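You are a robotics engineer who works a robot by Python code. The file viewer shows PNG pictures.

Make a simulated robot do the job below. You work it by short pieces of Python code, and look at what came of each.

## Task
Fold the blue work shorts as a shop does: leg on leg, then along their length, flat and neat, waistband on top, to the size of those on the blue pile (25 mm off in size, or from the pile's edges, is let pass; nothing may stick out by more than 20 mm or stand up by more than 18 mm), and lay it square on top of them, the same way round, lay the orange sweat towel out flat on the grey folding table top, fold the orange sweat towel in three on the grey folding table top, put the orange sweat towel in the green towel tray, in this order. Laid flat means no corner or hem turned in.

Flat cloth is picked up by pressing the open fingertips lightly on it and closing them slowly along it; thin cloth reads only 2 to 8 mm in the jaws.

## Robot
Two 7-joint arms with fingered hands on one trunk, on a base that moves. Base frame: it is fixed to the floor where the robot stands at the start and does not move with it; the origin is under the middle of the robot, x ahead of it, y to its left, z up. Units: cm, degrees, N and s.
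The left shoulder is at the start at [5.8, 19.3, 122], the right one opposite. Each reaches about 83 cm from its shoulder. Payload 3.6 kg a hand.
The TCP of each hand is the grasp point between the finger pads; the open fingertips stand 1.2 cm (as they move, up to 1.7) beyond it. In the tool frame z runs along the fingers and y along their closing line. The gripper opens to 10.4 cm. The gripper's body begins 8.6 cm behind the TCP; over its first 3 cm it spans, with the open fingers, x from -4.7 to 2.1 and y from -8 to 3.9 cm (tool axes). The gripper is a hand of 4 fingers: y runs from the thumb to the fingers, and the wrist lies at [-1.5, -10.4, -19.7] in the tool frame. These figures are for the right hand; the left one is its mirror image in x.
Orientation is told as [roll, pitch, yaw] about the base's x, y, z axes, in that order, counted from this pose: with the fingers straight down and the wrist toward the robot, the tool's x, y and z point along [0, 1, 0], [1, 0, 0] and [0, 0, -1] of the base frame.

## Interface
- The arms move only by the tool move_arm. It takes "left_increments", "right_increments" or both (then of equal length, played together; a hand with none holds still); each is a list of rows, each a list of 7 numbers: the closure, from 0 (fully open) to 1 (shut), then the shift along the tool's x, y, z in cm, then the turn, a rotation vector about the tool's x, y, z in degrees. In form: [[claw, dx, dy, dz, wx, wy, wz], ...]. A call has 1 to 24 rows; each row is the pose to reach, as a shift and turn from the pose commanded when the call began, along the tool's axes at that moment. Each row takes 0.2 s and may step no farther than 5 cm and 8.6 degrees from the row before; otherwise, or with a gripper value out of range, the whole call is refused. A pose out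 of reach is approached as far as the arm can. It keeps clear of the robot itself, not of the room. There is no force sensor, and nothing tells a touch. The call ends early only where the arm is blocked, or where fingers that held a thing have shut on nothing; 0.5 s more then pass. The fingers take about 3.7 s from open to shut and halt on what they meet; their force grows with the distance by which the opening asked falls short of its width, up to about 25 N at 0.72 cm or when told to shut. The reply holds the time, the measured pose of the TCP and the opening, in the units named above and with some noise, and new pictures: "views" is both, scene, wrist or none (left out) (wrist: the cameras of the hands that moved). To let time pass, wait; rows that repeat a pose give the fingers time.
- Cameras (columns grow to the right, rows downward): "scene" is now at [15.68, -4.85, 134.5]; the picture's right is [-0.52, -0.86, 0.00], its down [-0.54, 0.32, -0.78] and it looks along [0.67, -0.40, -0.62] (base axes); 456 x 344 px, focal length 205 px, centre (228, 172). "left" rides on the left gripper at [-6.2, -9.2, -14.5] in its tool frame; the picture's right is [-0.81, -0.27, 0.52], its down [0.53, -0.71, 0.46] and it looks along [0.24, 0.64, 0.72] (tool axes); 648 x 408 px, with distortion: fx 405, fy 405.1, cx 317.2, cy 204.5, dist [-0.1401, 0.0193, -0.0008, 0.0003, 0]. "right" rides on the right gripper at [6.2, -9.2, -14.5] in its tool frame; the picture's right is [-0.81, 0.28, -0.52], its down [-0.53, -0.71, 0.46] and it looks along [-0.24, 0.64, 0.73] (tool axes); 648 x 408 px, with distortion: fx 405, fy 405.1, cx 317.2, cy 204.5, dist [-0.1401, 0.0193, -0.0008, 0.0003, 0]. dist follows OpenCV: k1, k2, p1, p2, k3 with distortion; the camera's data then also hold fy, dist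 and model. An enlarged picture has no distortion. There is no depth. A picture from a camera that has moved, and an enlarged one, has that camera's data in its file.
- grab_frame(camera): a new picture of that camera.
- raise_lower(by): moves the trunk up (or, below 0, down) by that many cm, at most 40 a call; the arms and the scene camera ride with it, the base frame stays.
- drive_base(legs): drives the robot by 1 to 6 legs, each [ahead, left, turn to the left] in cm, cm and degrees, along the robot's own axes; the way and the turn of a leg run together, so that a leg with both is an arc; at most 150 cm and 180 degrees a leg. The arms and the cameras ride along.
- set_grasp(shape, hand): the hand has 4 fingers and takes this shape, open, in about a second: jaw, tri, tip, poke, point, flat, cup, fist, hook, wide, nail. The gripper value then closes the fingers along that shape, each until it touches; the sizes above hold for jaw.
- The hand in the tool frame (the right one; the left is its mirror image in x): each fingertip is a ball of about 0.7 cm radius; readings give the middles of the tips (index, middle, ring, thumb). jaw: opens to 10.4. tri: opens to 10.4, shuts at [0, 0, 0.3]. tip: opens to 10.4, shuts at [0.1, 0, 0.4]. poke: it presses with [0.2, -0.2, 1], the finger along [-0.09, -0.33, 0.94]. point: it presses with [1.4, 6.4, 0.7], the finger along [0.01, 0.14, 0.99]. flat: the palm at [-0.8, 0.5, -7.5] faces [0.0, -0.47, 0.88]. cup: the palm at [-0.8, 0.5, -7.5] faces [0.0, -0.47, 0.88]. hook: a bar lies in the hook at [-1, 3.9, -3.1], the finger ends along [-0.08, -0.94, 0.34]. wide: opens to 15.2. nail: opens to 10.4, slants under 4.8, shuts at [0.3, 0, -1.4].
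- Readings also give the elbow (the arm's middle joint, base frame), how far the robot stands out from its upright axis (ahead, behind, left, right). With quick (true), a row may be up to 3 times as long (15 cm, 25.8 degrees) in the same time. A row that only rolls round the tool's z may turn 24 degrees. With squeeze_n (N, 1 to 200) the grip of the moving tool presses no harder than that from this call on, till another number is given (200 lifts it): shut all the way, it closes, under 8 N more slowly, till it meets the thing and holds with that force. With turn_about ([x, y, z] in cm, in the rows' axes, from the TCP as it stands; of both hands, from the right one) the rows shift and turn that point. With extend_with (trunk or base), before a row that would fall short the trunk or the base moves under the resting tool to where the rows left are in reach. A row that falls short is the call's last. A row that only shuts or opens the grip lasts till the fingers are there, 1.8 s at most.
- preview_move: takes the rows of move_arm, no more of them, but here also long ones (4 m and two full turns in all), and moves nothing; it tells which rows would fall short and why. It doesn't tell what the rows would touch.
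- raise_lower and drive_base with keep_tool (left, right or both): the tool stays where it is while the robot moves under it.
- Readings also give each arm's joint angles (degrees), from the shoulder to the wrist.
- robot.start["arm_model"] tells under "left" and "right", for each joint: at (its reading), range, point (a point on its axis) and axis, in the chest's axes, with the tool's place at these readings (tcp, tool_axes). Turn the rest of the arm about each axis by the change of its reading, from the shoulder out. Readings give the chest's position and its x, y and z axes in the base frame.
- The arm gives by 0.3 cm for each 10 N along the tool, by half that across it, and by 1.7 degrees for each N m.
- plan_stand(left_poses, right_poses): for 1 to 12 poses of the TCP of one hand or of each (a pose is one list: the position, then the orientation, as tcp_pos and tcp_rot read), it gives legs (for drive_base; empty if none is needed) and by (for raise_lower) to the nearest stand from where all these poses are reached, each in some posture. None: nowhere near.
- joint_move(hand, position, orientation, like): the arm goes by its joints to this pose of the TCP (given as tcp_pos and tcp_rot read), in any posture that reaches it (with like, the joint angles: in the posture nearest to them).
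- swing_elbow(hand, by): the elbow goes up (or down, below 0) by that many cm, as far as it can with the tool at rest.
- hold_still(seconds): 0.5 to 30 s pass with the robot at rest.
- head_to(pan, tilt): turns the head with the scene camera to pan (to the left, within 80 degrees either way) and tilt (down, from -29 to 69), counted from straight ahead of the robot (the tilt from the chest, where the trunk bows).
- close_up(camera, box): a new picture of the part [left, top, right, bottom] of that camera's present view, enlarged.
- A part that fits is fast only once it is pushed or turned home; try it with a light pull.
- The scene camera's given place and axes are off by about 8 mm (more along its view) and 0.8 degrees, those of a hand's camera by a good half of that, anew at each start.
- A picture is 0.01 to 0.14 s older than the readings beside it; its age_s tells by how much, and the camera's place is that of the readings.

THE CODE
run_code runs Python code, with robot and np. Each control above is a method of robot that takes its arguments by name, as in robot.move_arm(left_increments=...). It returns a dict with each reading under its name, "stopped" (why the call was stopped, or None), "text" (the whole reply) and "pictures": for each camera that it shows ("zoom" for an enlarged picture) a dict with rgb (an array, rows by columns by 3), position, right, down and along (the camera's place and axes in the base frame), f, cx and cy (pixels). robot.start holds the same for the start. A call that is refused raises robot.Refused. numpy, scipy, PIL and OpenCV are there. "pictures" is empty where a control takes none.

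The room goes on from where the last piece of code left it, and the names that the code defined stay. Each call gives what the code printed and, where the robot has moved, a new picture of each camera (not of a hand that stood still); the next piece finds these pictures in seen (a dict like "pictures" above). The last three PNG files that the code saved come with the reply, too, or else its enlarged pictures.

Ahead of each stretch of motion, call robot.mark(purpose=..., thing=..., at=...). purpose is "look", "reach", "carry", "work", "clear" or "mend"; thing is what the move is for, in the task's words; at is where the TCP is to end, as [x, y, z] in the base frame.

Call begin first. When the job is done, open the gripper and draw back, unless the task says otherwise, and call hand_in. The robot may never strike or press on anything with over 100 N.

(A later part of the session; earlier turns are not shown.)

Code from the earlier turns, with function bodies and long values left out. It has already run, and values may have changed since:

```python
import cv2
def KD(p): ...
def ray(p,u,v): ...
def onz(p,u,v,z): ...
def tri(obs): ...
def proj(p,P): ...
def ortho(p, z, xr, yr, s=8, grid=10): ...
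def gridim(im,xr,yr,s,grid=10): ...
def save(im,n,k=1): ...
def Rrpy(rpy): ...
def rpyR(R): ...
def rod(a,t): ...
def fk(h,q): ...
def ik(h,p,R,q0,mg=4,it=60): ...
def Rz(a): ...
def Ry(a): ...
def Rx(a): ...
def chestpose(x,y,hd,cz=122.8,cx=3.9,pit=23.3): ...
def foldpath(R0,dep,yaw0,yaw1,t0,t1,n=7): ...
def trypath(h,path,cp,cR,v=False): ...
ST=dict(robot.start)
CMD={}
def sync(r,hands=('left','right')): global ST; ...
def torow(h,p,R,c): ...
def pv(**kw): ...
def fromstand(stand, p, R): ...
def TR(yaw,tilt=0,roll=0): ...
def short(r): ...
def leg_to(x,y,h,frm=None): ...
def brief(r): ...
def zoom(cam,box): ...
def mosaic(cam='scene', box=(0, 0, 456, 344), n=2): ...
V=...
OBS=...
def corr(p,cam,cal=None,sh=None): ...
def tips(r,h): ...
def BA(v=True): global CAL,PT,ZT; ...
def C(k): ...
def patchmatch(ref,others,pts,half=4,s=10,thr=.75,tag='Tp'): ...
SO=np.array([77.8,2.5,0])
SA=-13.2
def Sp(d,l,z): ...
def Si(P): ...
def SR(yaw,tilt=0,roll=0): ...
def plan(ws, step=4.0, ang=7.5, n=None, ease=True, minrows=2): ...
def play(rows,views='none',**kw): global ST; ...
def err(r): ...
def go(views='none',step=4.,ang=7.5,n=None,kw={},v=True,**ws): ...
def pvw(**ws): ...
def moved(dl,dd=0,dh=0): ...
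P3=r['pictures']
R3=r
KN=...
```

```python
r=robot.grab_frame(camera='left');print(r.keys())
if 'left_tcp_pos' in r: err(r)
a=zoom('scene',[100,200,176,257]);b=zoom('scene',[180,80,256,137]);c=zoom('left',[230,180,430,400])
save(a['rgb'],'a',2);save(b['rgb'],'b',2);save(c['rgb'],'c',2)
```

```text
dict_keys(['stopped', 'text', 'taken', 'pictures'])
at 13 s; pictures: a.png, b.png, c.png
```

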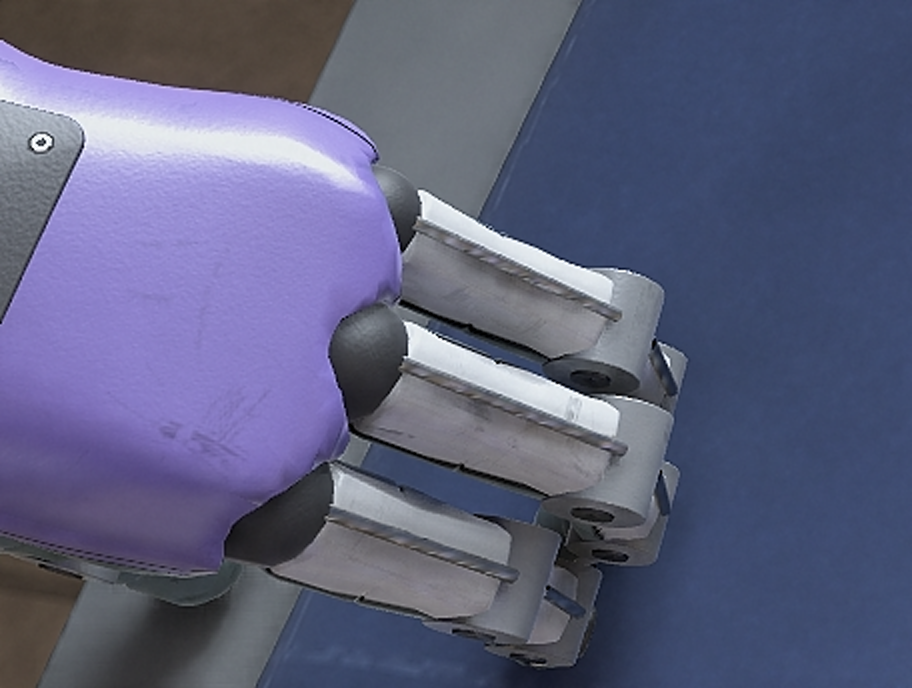

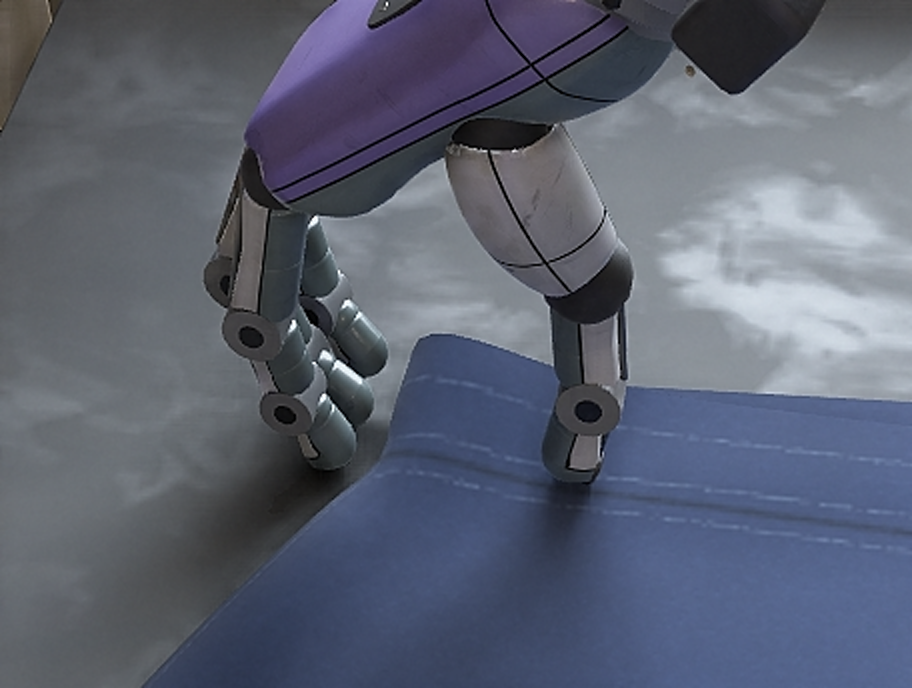

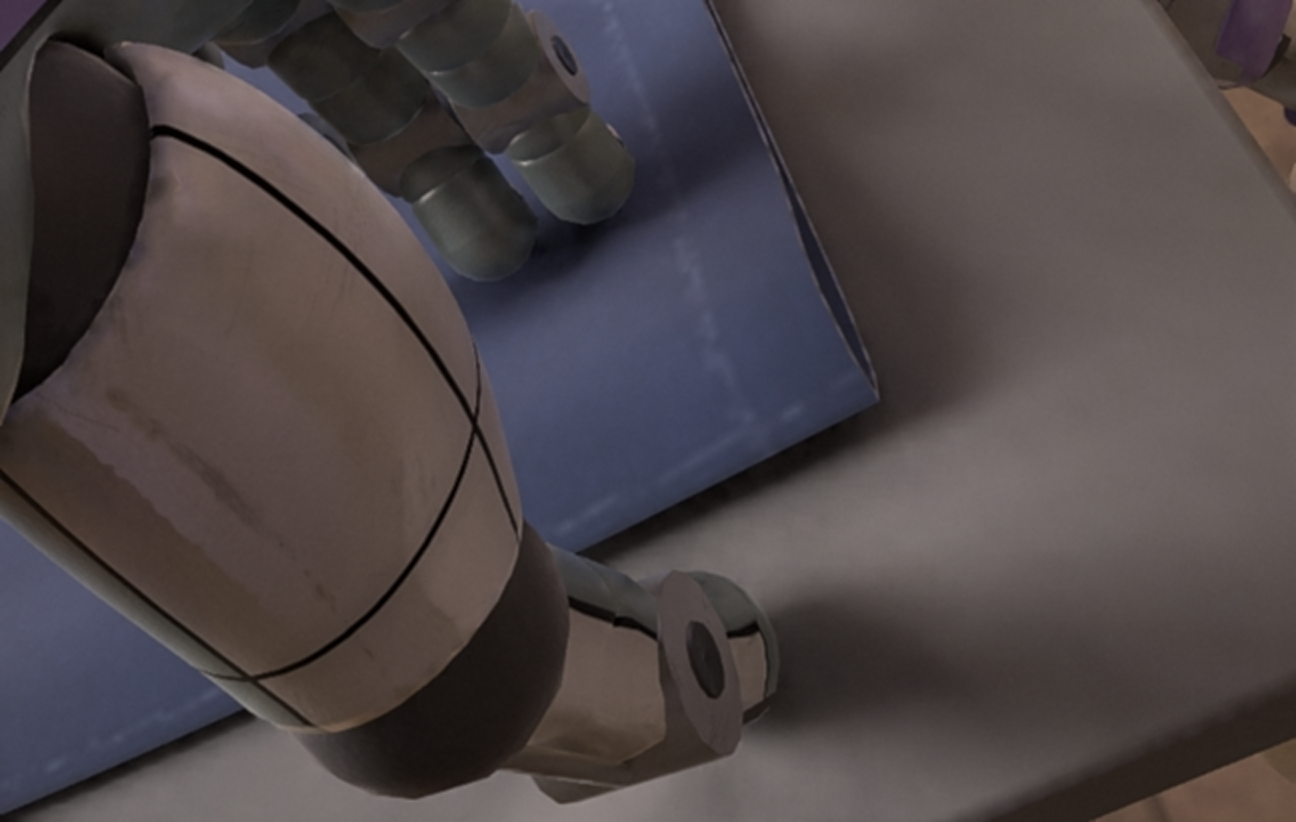

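```python
robot.mark(purpose='work',thing='blue work shorts',at=Sp(-15.8,30.2,79.1).round(1).tolist())
rows={'left':[(Sp(-15.8,30.2,79.1),SR(-90,2.5),.52)]*2,'right':[(Sp(25.7,17.9,79.1),SR(80,-1),.52)]*2}
for c in np.r_[np.linspace(.555,1,14),1,1]:
    rows['left'].append((Sp(-15.8,30.2,79.1),SR(-90,2.5),c));rows['right'].append((Sp(25.7,17.9,79.1),SR(80,-1),c))
r=play(rows,views='both');brief(r);err(r)
b=zoom('scene',[180,80,256,137]);c=zoom('left',[200,180,430,400]);d=zoom('right',[220,180,450,400])
save(b['rgb'],'a',2);save(c['rgb'],'b',1);save(d['rgb'],'c',1)
```

```text
t 18.8 stop None base [37.92, 12.69, 23.4] chest [43.31, 15.48, 112.83] 31.6
  left [69.32, 35.5, 79.33] [0.1, -2.7, -103.0] gap 0.25 q [68.5, 35.1, -44.0, 106.9, 90.5, -96.1, -70.2] elb [46.9, 55.8, 91.7]
  right [106.84, 14.16, 79.2] [0.2, 0.9, 66.7] gap 0.92 q [-56.5, 134.8, 59.1, 65.8, 132.3, -34.0, -45.3] elb [82.6, -10.6, 111.1]
  ! left joints allow a turn about the tool's z of: [140.0, -180.0]
  ! right joints allow a turn about the tool's z of: [20.0, -30.0]
   left err [ 0.01 -0.01  0.23] rot [-0.2 -0.1  0.2] gap 0.25 tipz [78.96 79.08 79.18 79.29] [[-0.55, 0.88, 0.41], [1.22, 0.91, 0.3], [2.79, 0.4, 0.17], [0.21, -0.11, 0.04]]
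   right err [-0.07  0.1   0.1 ] rot [ 0.2  0.1 -0.1] gap 0.92 tipz [78.82 78.88 79.15 79.24] [[0.6, 1.25, 0.36], [-1.07, 1.22, 0.3], [-2.81, 0.75, 0.03], [0.18, -0.39, -0.03]]
at 19 s; pictures: scene, right, left, a.png, b.png, c.png
```

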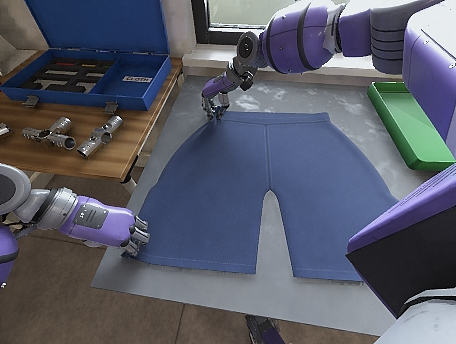

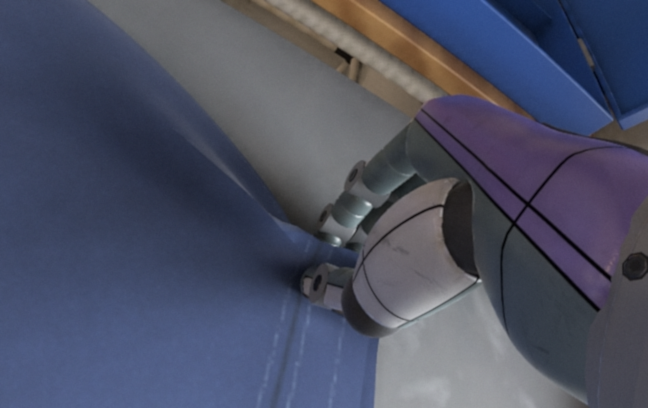

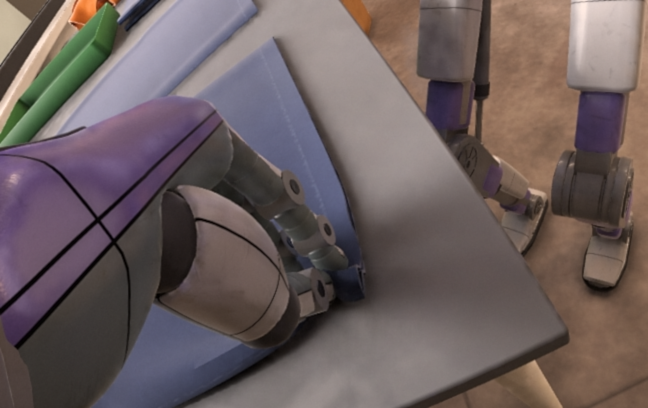

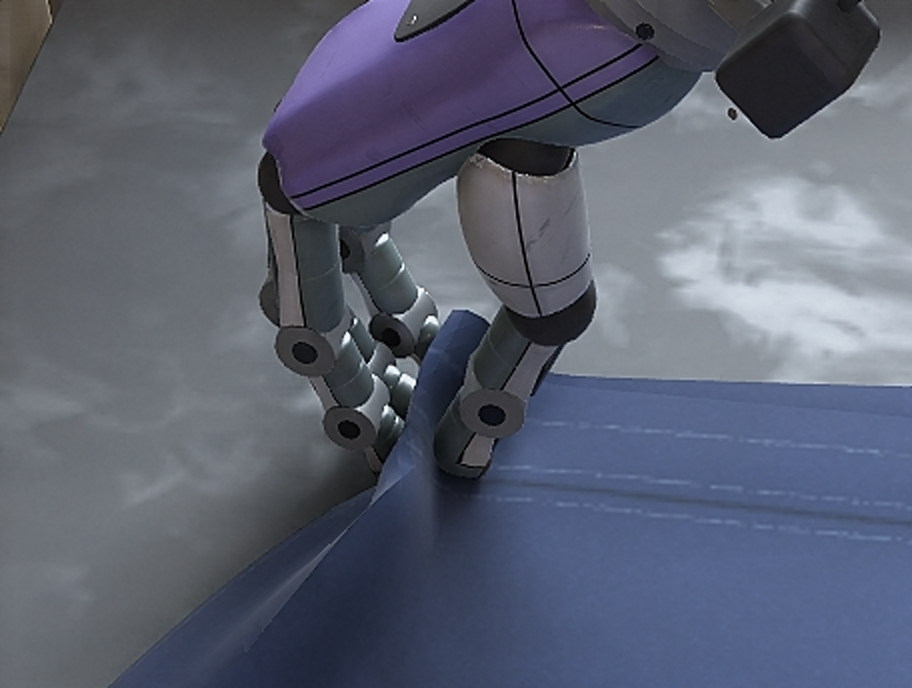

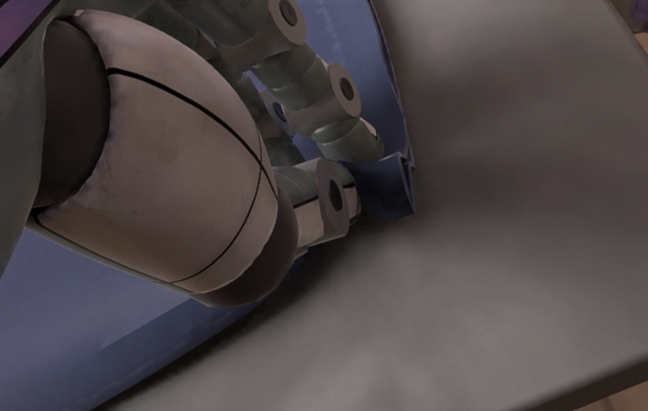

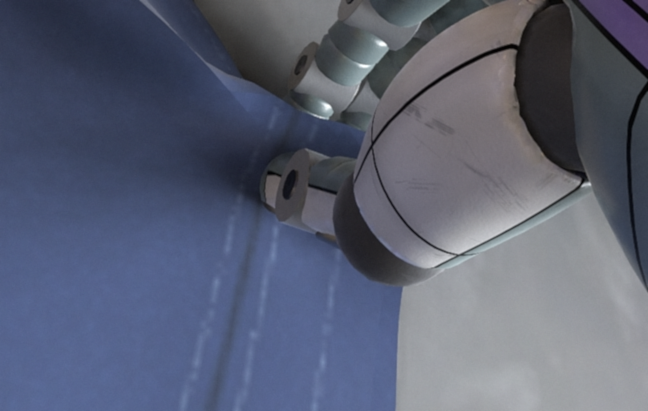

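```python
def sc(box=(0,0,456,344),n=3): return corr(mosaic('scene',box,n),'scene')
def orthoF(p,z,dr,lr,s=10,O=None,A=None,grid=5):
    O=SO if O is None else O;A=SA if A is None else A
    q=dict(p);M=Rz(-A);q['position']=M@(np.array(p['position'])-O)
    for k in('right','down','along'):q[k]=M@np.array(p[k])
    return ortho(q,z,dr,lr,s,grid)
M=sc((76,72,418,330))
save(orthoF(M,78.3,(-28,38),(-40,42),s=14),'o1')
```

```text
at 19 s; pictures: o1.png
```

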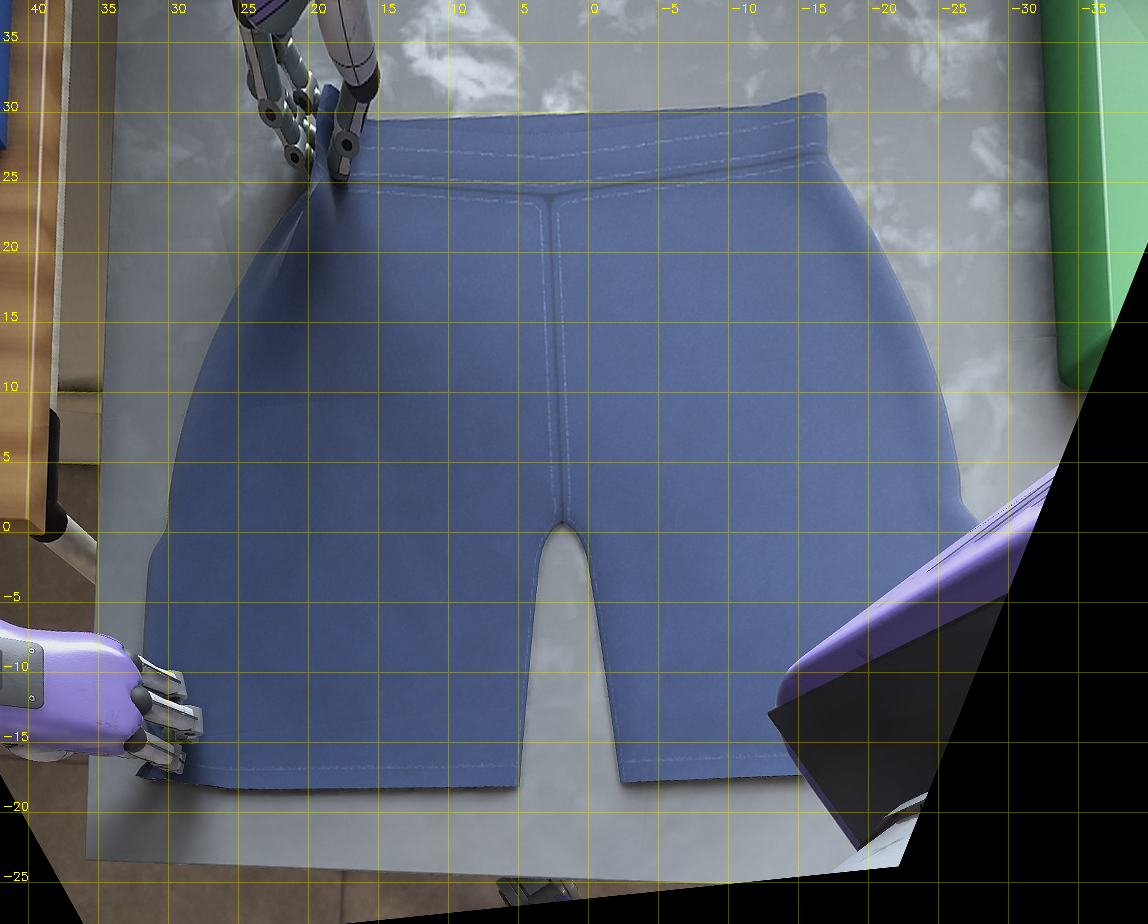

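```python
SO=Sp(.7,1.9,0);SA+=2.2
gL=Si(CMD['left'][0]);gR=Si(CMD['right'][0]);print(gL,gR)
robot.mark(purpose='work',thing='blue work shorts',at=Sp(gL[0],17,96).round(1).tolist())
r=go(left=[(Sp(gL[0],27.3,84),SR(-92,3),1),(Sp(gL[0],17,96),SR(-95,0),1)],
     right=[(Sp(gR[0],14.4,82),SR(78,-1),1),(Sp(gR[0],11,87.5),SR(78,0),1)],step=2.5,views='both')
```

```text
[-15.40146312  28.91253938  79.1       ] [25.59577786 15.02851144 79.1       ]
t 21.6 stop None base [37.92, 12.69, 23.4] chest [43.38, 15.49, 112.73] 31.7
  left [67.09, 23.8, 96.01] [0.0, -0.1, -105.9] gap 0.13 q [91.5, 20.1, -48.6, 121.6, 102.0, -98.8, -32.6] elb [58.5, 52.6, 98.2]
  right [106.1, 10.13, 87.38] [0.3, 0.5, 67.1] gap 0.92 q [-43.6, 125.7, 57.0, 75.1, 128.8, -41.7, -41.4] elb [80.5, -15.4, 115.3]
  ! left joints allow a turn about the tool's z of: [160.0, -50.0]
  ! right joints allow a turn about the tool's z of: [20.0, -50.0]
   left err [ 0.05 -0.02  0.01] rot [-0.1  0.   0.1] gap 0.13 tipz [95.61 95.66 96.03 96.03] [[-0.99, 0.77, 0.4], [0.98, 0.93, 0.35], [2.85, 0.28, -0.02], [-0.05, -0.07, -0.02]]
   right err [-0.04  0.03 -0.12] rot [-0.3  0.5  0.1] gap 0.92 tipz [87.01 87.11 87.27 87.41] [[0.6, 1.25, 0.36], [-1.01, 1.12, 0.25], [-2.84, 0.81, 0.09], [0.18, -0.39, -0.03]]
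at 22 s; pictures: scene, right, left
```

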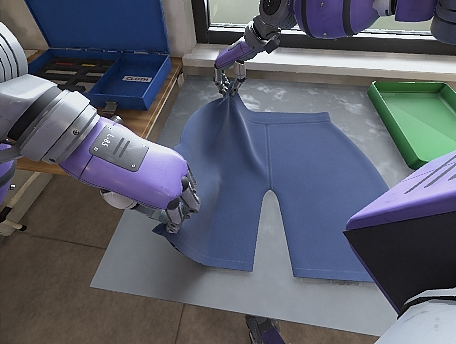

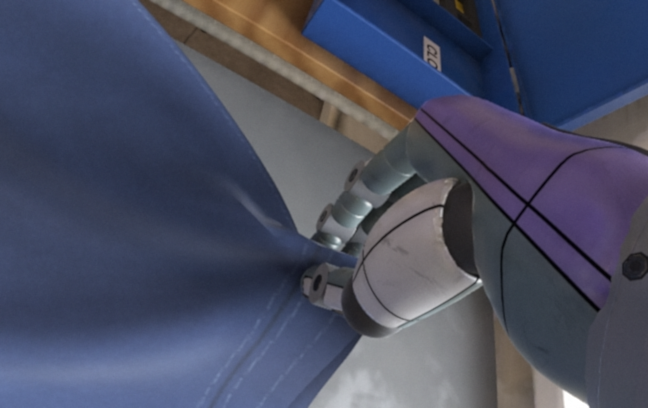

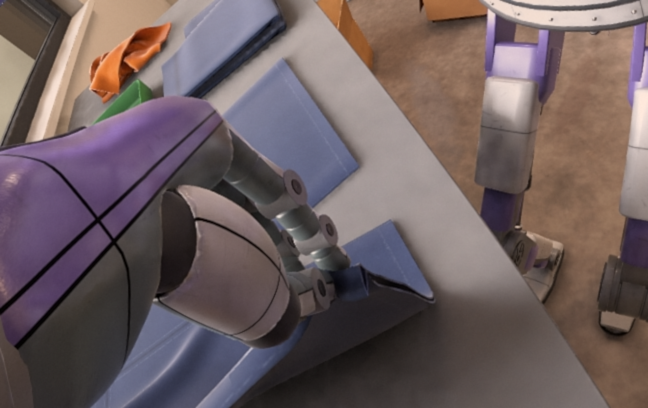

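```python
def rigid(A,B):
    A=np.array(A)[:,:2];B=np.array(B)[:,:2];a=A[1]-A[0];b=B[1]-B[0]
    th=np.degrees(np.arctan2(b[1],b[0])-np.arctan2(a[1],a[0]));M=Rz(th)[:2,:2];t=B.mean(0)-M@A.mean(0)
    X,Y,H=ST['robot x, y, heading'];p=M@[X,Y]+t;return (p[0],p[1],H+th)
B=rigid([CMD['left'][0],CMD['right'][0]],[Sp(gL[0],-12.5,96),Sp(gR[0],-10,87.5)])
print(B,Si([B[0],B[1],0]),leg_to(*B))
print(pvw(left=[fromstand(B,Sp(gL[0],-22,90),SR(-88,-10)),fromstand(B,Sp(gL[0],-29,80.5),SR(-90,-20))],right=[fromstand(B,Sp(gR[0],-13,85),SR(88,10)),fromstand(B,Sp(gR[0],-15.5,80.5),SR(90,20))]))
robot.mark(purpose='work',thing='blue work shorts',at=Sp(gL[0],-12.5,96).round(1).tolist())
r=robot.drive_base(legs=[leg_to(*B)]);sync(r);brief(r)
print(Si(CMD['left'][0]),Si(CMD['right'][0]))
```

```text
(np.float64(35.00772017217208), np.float64(-21.971577257459717), np.float64(35.215761922188)) [-38.10908893 -34.05884546   0.        ] [-19.541047505995433, -28.850491286026887, 11.815761922188003]
OK
t 27.1 stop None base [35.0, -21.85, 35.6] chest [39.99, -18.07, 112.73] 31.7
  left [61.44, -5.03, 96.0] [0.0, -0.2, -93.9] gap 0.13 q [91.4, 20.1, -48.5, 121.6, 102.0, -98.8, -32.6] elb [47.0, 21.3, 98.2]
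  right [102.46, -10.27, 87.37] [0.3, 0.5, 79.1] gap 0.91 q [-43.7, 125.7, 57.0, 75.1, 128.9, -41.7, -41.4] elb [82.7, -40.6, 115.3]
[-15.39504986 -12.38501593  96.        ] [25.87113634 -9.70175738 87.37      ]
at 27 s; pictures: scene, right, left
```

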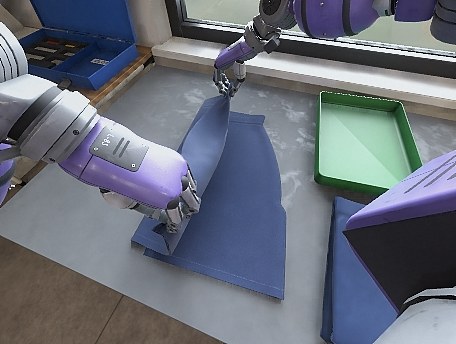

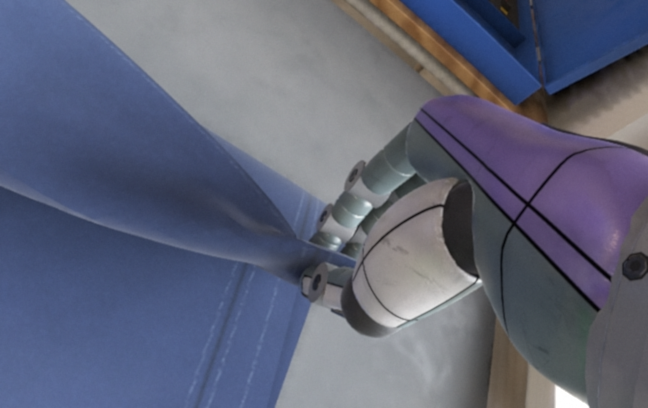

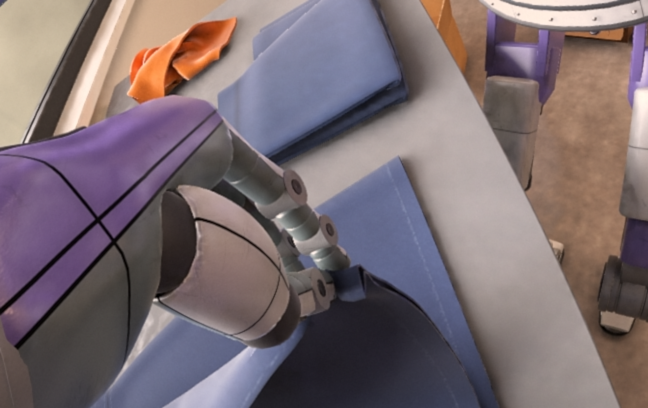

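```python
M=sc((76,57,418,315))
save(M['rgb'],'a')
save(orthoF(M,78.4,(-28,38),(-45,20),s=14),'o1')
P4={c:seen[c] for c in seen};M4=M
```

```text
at 27 s; pictures: a.png, o1.png
```

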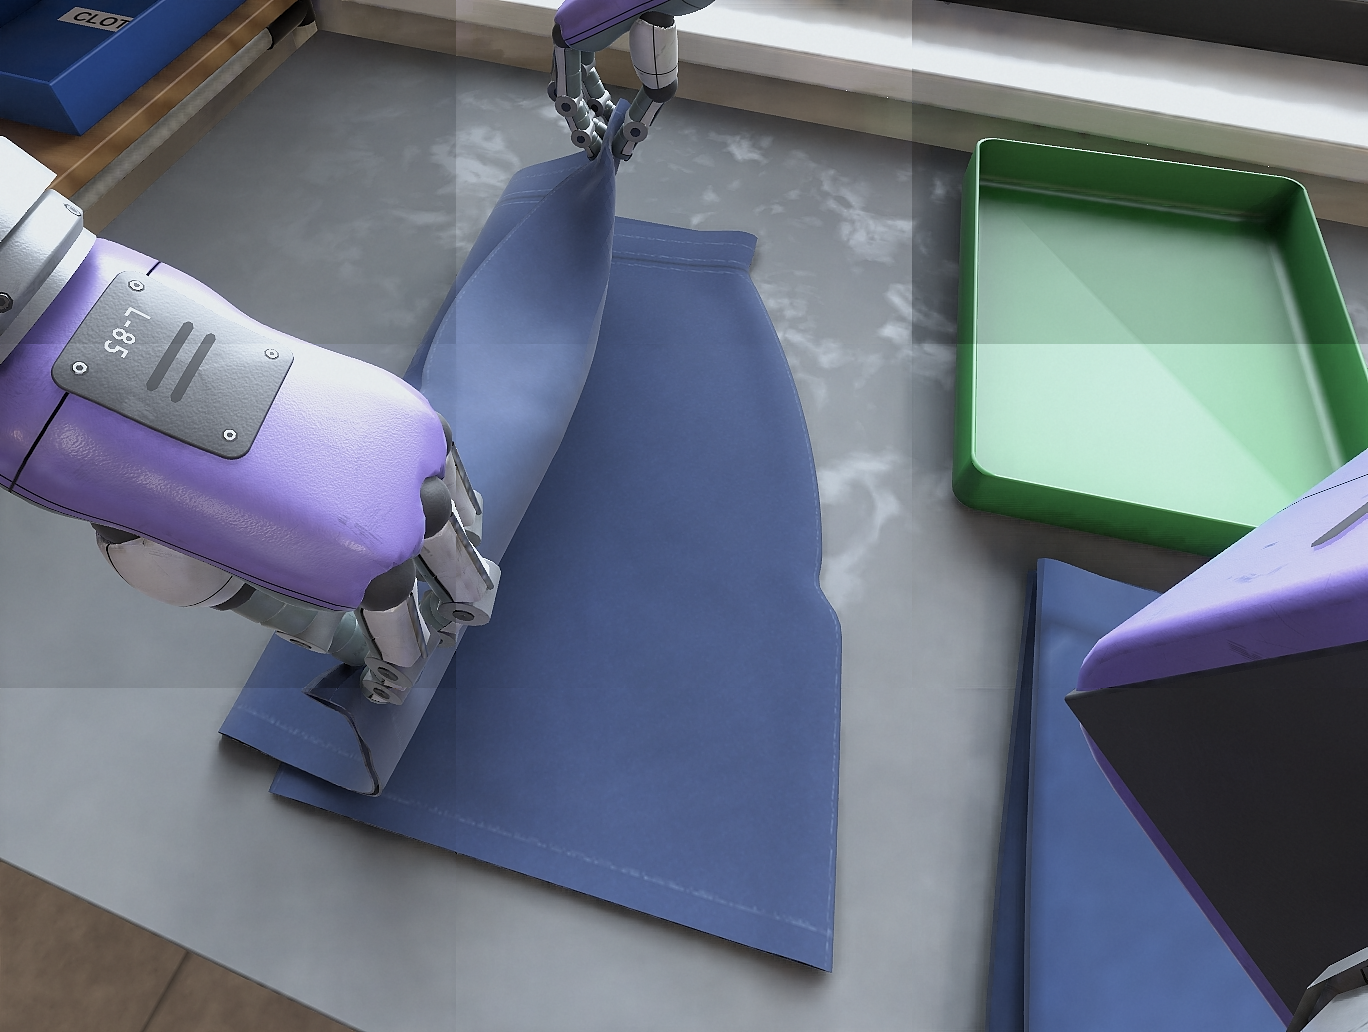

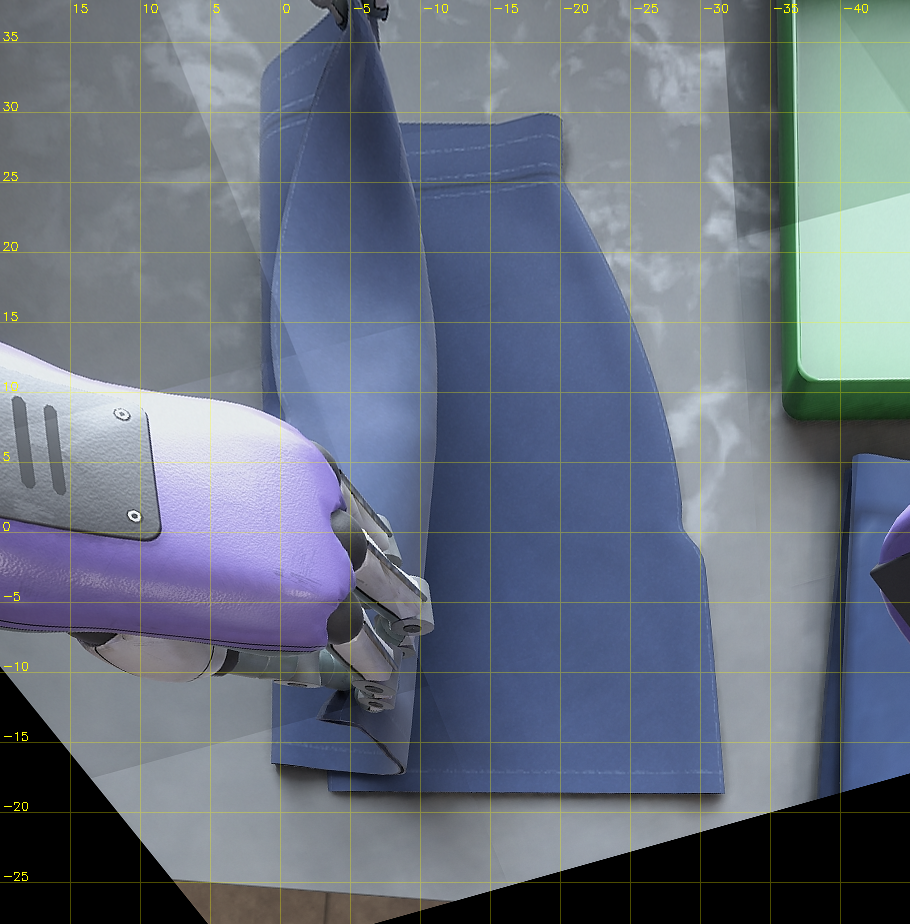

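```python
robot.mark(purpose='work',thing='blue work shorts',at=Sp(-15.6,-28.8,81).round(1).tolist())
r=go(left=[(Sp(-15.6,-22,90),SR(-88,-10),1),(Sp(-15.6,-28.6,81),SR(-90,-22),1)],
     right=[(Sp(25.6,-13,85),SR(90,10),1),(Sp(25.6,-15.6,81),SR(90,20),1)],step=2.5,views='both')
def sc(box=(0,0,456,344),n=3):
    p=mosaic('scene',box,n);return corr(p,'scene')
M=sc((133,86,361,258),2)
save(M['rgb'],'a')
```

```text
t 29.9 stop None base [35.0, -21.88, 35.6] chest [40.0, -18.12, 112.67] 31.7
  left [58.16, -20.91, 80.97] [0.1, 22.0, -100.9] gap 0.12 q [92.5, -6.4, -90.9, 118.8, 68.8, -91.1, -14.0] elb [55.7, 8.9, 96.6]
  right [101.05, -16.06, 80.99] [-0.2, -20.1, 79.2] gap 0.67 q [-66.3, 108.6, 70.7, 81.4, 161.9, -29.4, -87.6] elb [79.3, -49.0, 108.9]
  ! left joints allow a turn about the tool's z of: [60.0, -50.0]
  ! right joints allow a turn about the tool's z of: [60.0, -120.0]
   left err [ 0.02 -0.   -0.03] rot [-0.  -0.1  0.1] gap 0.12 tipz [80.31 80.3  80.89 81.01] [[-0.99, 0.77, 0.4], [0.98, 0.93, 0.35], [2.85, 0.28, -0.02], [-0.05, -0.07, -0.02]]
   right err [-0.02 -0.05 -0.01] rot [ 0.1 -0.2  0.1] gap 0.67 tipz [81.11 80.98 81.23 80.81] [[0.54, 1.4, 0.38], [-1.06, 1.25, 0.47], [-2.77, 0.67, 0.0], [0.21, -0.24, 0.1]]
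at 31 s; pictures: scene, right, left, a.png
```

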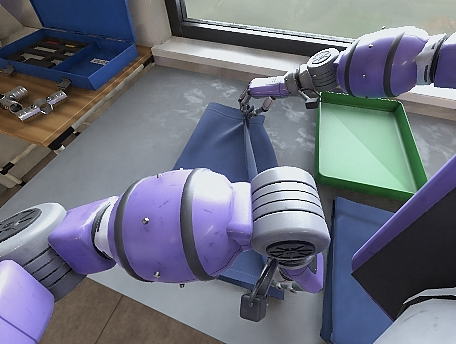

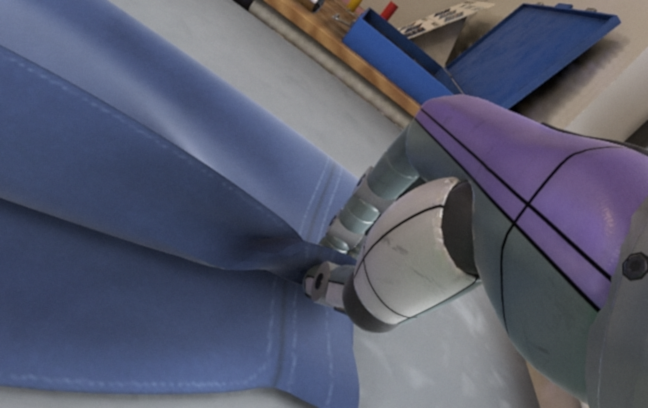

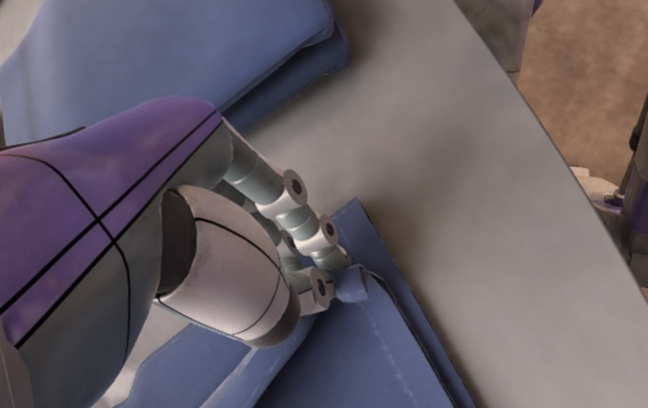

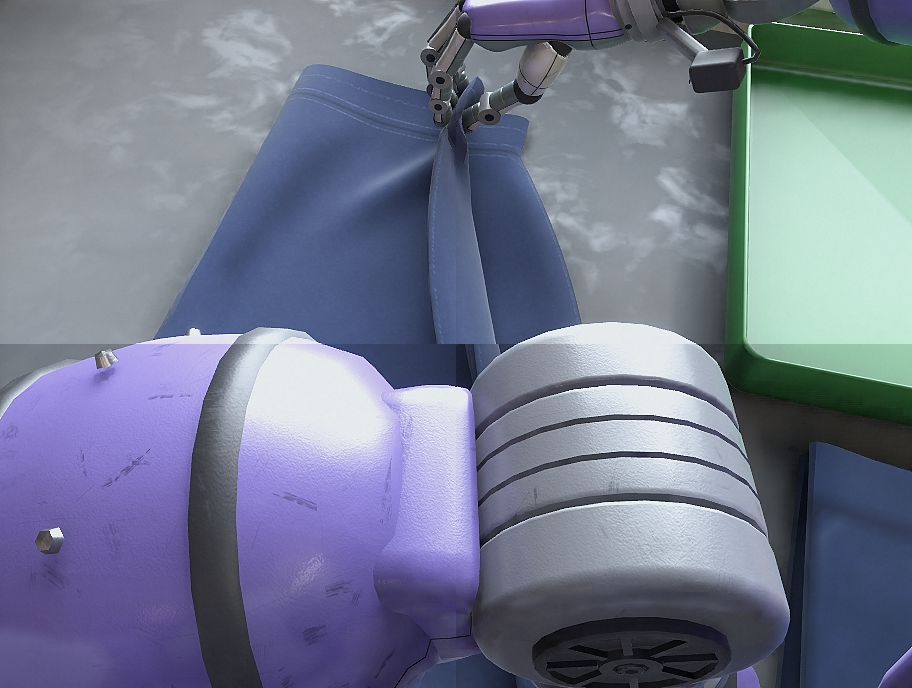

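```python
cl=corr(seen['left'],'left');cr_=corr(seen['right'],'right');P5=dict(left=cl,right=cr_,scene=M)
save(np.hstack([orthoF(M,79.5,(-25,35),(-36,8),s=10),orthoF(cr_,79.5,(-25,35),(-36,8),s=10),orthoF(cl,79.5,(-25,35),(-36,8),s=10)]),'o1')
for t in(-35,-45,-60):
    print(t,pvw(left=[(Sp(-15.6,-29,81),SR(-90,t))]),pvw(left=[(Sp(-15.6,-29,81),SR(-70,t))]))
# tray rim
V['M4']=(mosaic('scene',(304,86,456,200),1),'scene',2)
print(onz(C('P1'),(942)/3,(222)/3,84),onz(M4,975,468,84),tri([(C('P1'),945/3,218/3),(M4,975,468),(C('L0'),620,50)]))
```

```text
-35 left hand would fall short: row 1 (row 1: the arm would meet the other arm; short by 0.2 cm and 6.0 degrees; the last pose is in reach with the trunk moved by 5.0 cm; with extend_with the robot looks for a place from which the rows are in reach) left hand would fall short: row 1 (row 1: the arm would meet the other arm; short by 0.1 cm and 8.0 degrees; the last pose is in reach with the trunk moved by 5.0 cm; with extend_with the robot looks for a place from which the rows are in reach)
-45 left hand would fall short: row 1 (row 1: the arm would meet the other arm; short by 0.3 cm and 17.0 degrees; the last pose is in reach with the trunk moved by 5.0 cm; with extend_with the robot looks for a place from which the rows are in reach) left hand would fall short: row 1 (row 1: the arm would meet the other arm; short by 0.3 cm and 19.0 degrees; the last pose is in reach with the trunk moved by 5.0 cm; with extend_with the robot looks for a place from which the rows are in reach)
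-60 left hand would fall short: row 1 (row 1: the arm would meet the other arm; short by 0.3 cm and 32.0 degrees; the last pose is in reach with the trunk moved by 10.0 cm; with extend_with the robot looks for a place from which the rows are in reach) left hand would fall short: row 1 (row 1: the arm would meet the other arm; short by 0.3 cm and 33.0 degrees; no clear posture reaches the last pose from here; it does with the base -7.1 cm ahead and -7.1 to the left; it does with the tool turned by [-11.0, 4.0, 9.0] degrees about the base axes; with extend_with the robot looks 
[ 77.53936414 -30.06384755  84.        ] [ 78.6668547  -31.89015363  84.        ] (array([ 79.24, -31.67,  83.3 ]), [0.59, 0.52, 0.08])
at 31 s; pictures: scene, o1.png
```

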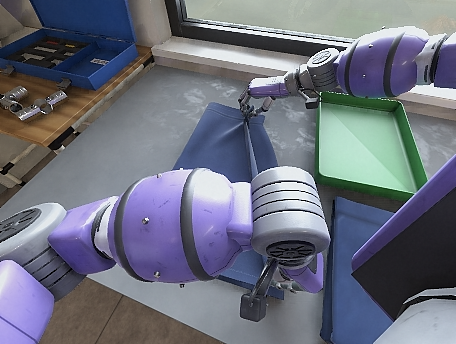

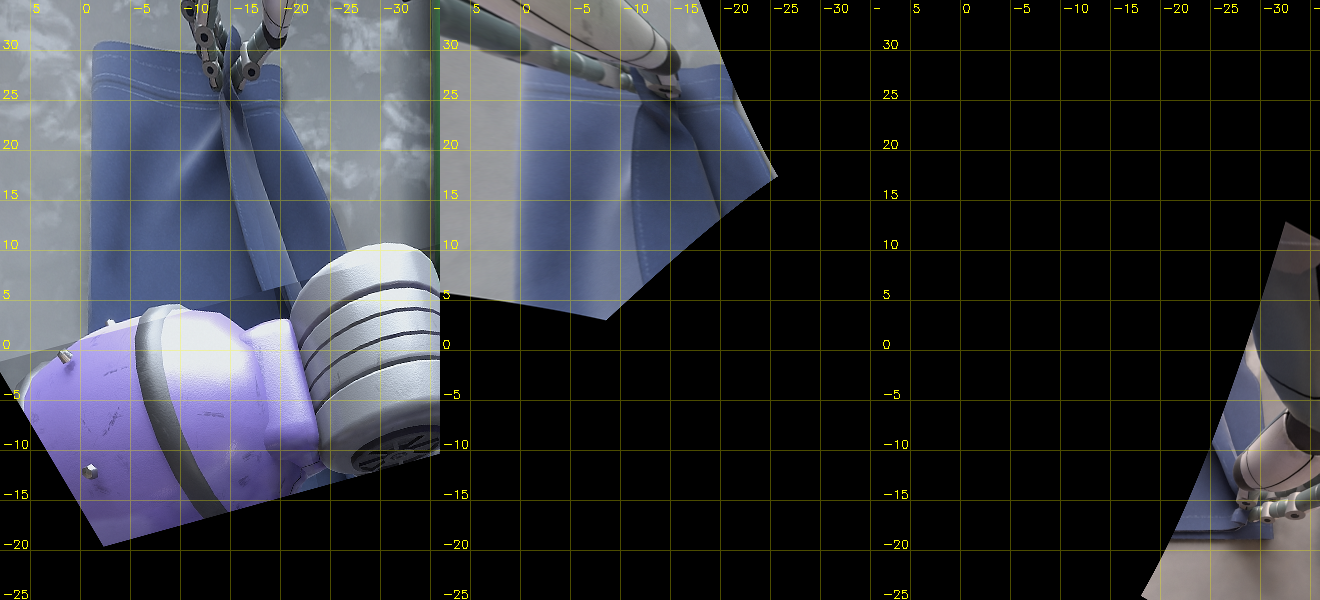

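```python
wl=[(Sp(-15.6,-30.3,81),SR(-90,-14),.66),(Sp(-15.6,-33,82.2),SR(-90,-6),.6),(Sp(-15,-33.5,88),SR(-88,0),.55)]
wr=[(Sp(25.6,-17.5,80.8),SR(90,14),.66),(Sp(25.4,-22.5,81.8),SR(90,8),.6),(Sp(24,-24,88),SR(88,4),.55)]
print(pvw(left=wl,right=wr))
robot.mark(purpose='clear',thing='blue work shorts',at=wl[-1][0].round(1).tolist())
r=go(left=wl,right=wr,step=1.8,views='both')
```

```text
OK
t 34.9 stop None base [35.0, -21.88, 35.6] chest [40.0, -18.14, 112.72] 31.7
  left [57.78, -25.93, 87.99] [0.0, 0.2, -99.0] gap 4.59 q [102.3, -2.7, -86.4, 122.2, 83.4, -67.9, -12.7] elb [56.6, 12.0, 101.5]
  right [97.91, -24.05, 87.96] [0.0, -4.2, 77.0] gap 4.48 q [-35.5, 95.8, 56.5, 96.1, 118.9, -45.4, -44.1] elb [75.2, -54.5, 112.3]
  ! left joints allow a turn about the tool's z of: [70.0, -30.0]
  ! right joints allow a turn about the tool's z of: [190.0, -140.0]
   left err [-0.02 -0.1  -0.01] rot [ 0.2 -0.  -0. ] gap 4.59 tipz [87.59 87.54 87.99 87.67] [[-0.63, 3.07, 0.39], [1.06, 3.01, 0.44], [2.83, 3.05, -0.01], [-0.02, -3.15, 0.33]]
   right err [ 0.01 -0.1  -0.04] rot [ 0.2 -0.   0. ] gap 4.48 tipz [87.76 87.82 88.1  87.44] [[0.59, 3.04, 0.42], [-1.09, 2.98, 0.36], [-2.8, 3.0, 0.08], [-0.01, -3.12, 0.29]]
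at 35 s; pictures: scene, right, left
```

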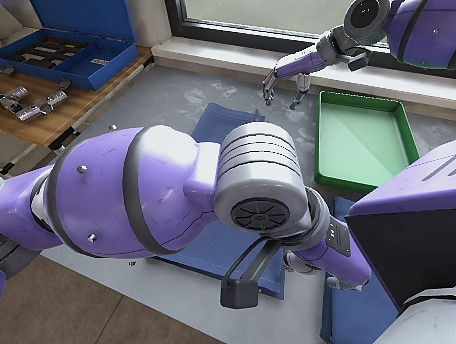

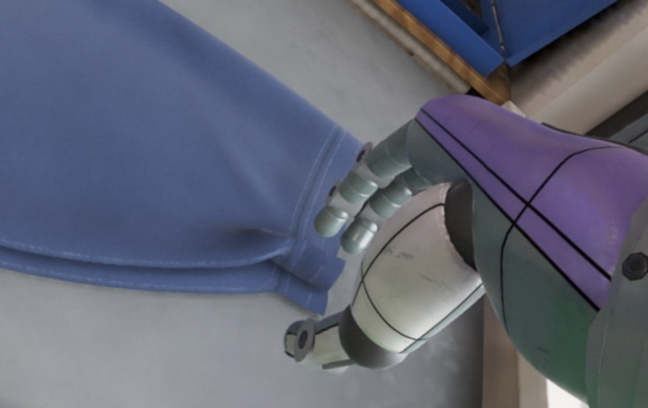

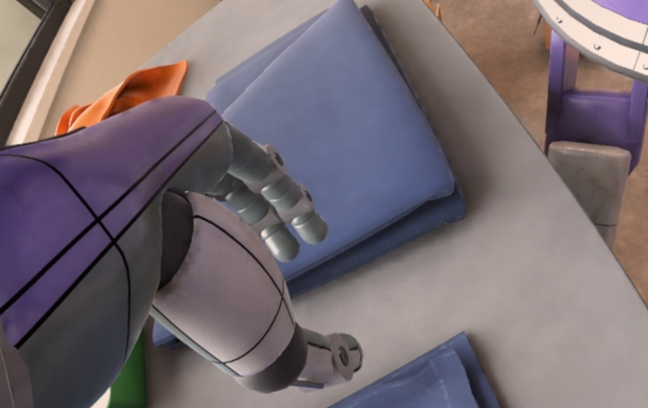

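```python
P6={c:corr(seen[c],c) for c in seen}
a=zoom('right',[180,170,400,340]);b=zoom('scene',[185,90,285,165]);c=zoom('left',[300,290,520,408])
save(a['rgb'],'a',1);save(b['rgb'],'b',2);save(c['rgb'],'c',1)
```

```text
at 35 s; pictures: a.png, b.png, c.png
```

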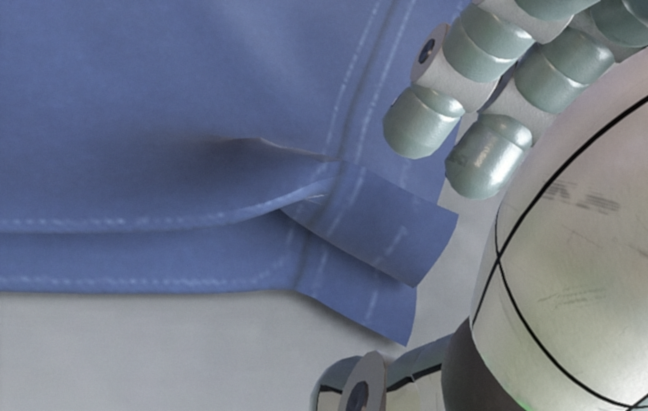

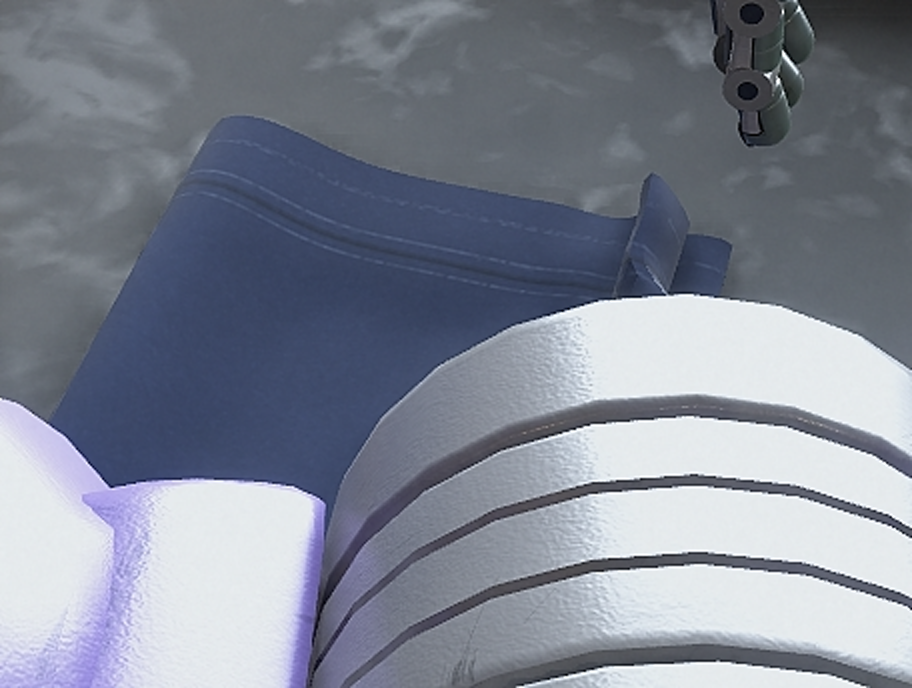

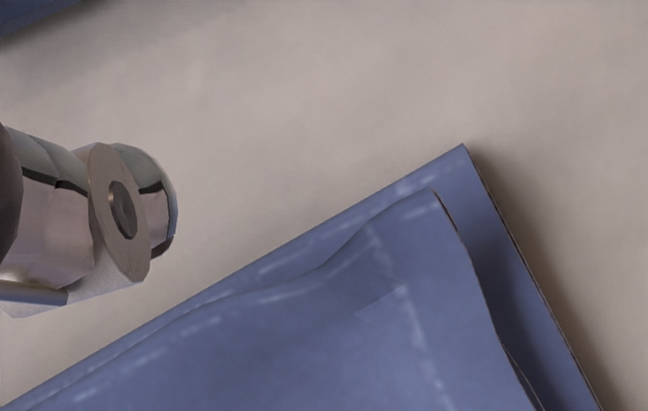

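```python
ca=corr(a,'right');cb=corr(b,'scene')
def T2(*o):
    X,e=tri(list(o));return Si(X).round(1),e
print('tip',T2((ca,458,212),(cb,326,87)))
print('bend',T2((ca,417,287),(cb,344,111)))
print('low',T2((ca,407,345),(cb,366,122)))
print('band',T2((ca,343,162),(cb,318,125)))
for z in(79,80,81,82):print(z,Si(onz(ca,260,138,z)).round(1),Si(onz(ca,283,212,z)).round(1),Si(onz(cb,115,58,z)).round(1))
d=zoom('right',[245,215,365,325]);save(d['rgb'],'a',2)
e=zoom('scene',[220,95,296,152]);save(np.clip(e['rgb']*1.6,0,255).astype(np.uint8),'b',3)
```

```text
tip (array([ 28.4, -17.3,  81.4]), [0.05, 0.05])
bend (array([ 28.9, -18.7,  79.2]), [0.18, 0.18])
low (array([ 29.4, -20.2,  78.3]), [0.08, 0.08])
band (array([ 24.6, -17.6,  81.3]), [0.19, 0.19])
79 [ 22.4 -16.8  79. ] [ 23.9 -18.7  79. ] [31.  -1.3 79. ]
80 [ 22.2 -17.6  80. ] [ 23.6 -19.4  80. ] [29.8 -1.8 80. ]
81 [ 21.9 -18.3  81. ] [ 23.3 -20.1  81. ] [28.5 -2.3 81. ]
82 [ 21.7 -19.1  82. ] [ 23.  -20.8  82. ] [27.2 -2.9 82. ]
at 35 s; pictures: a.png, b.png
```

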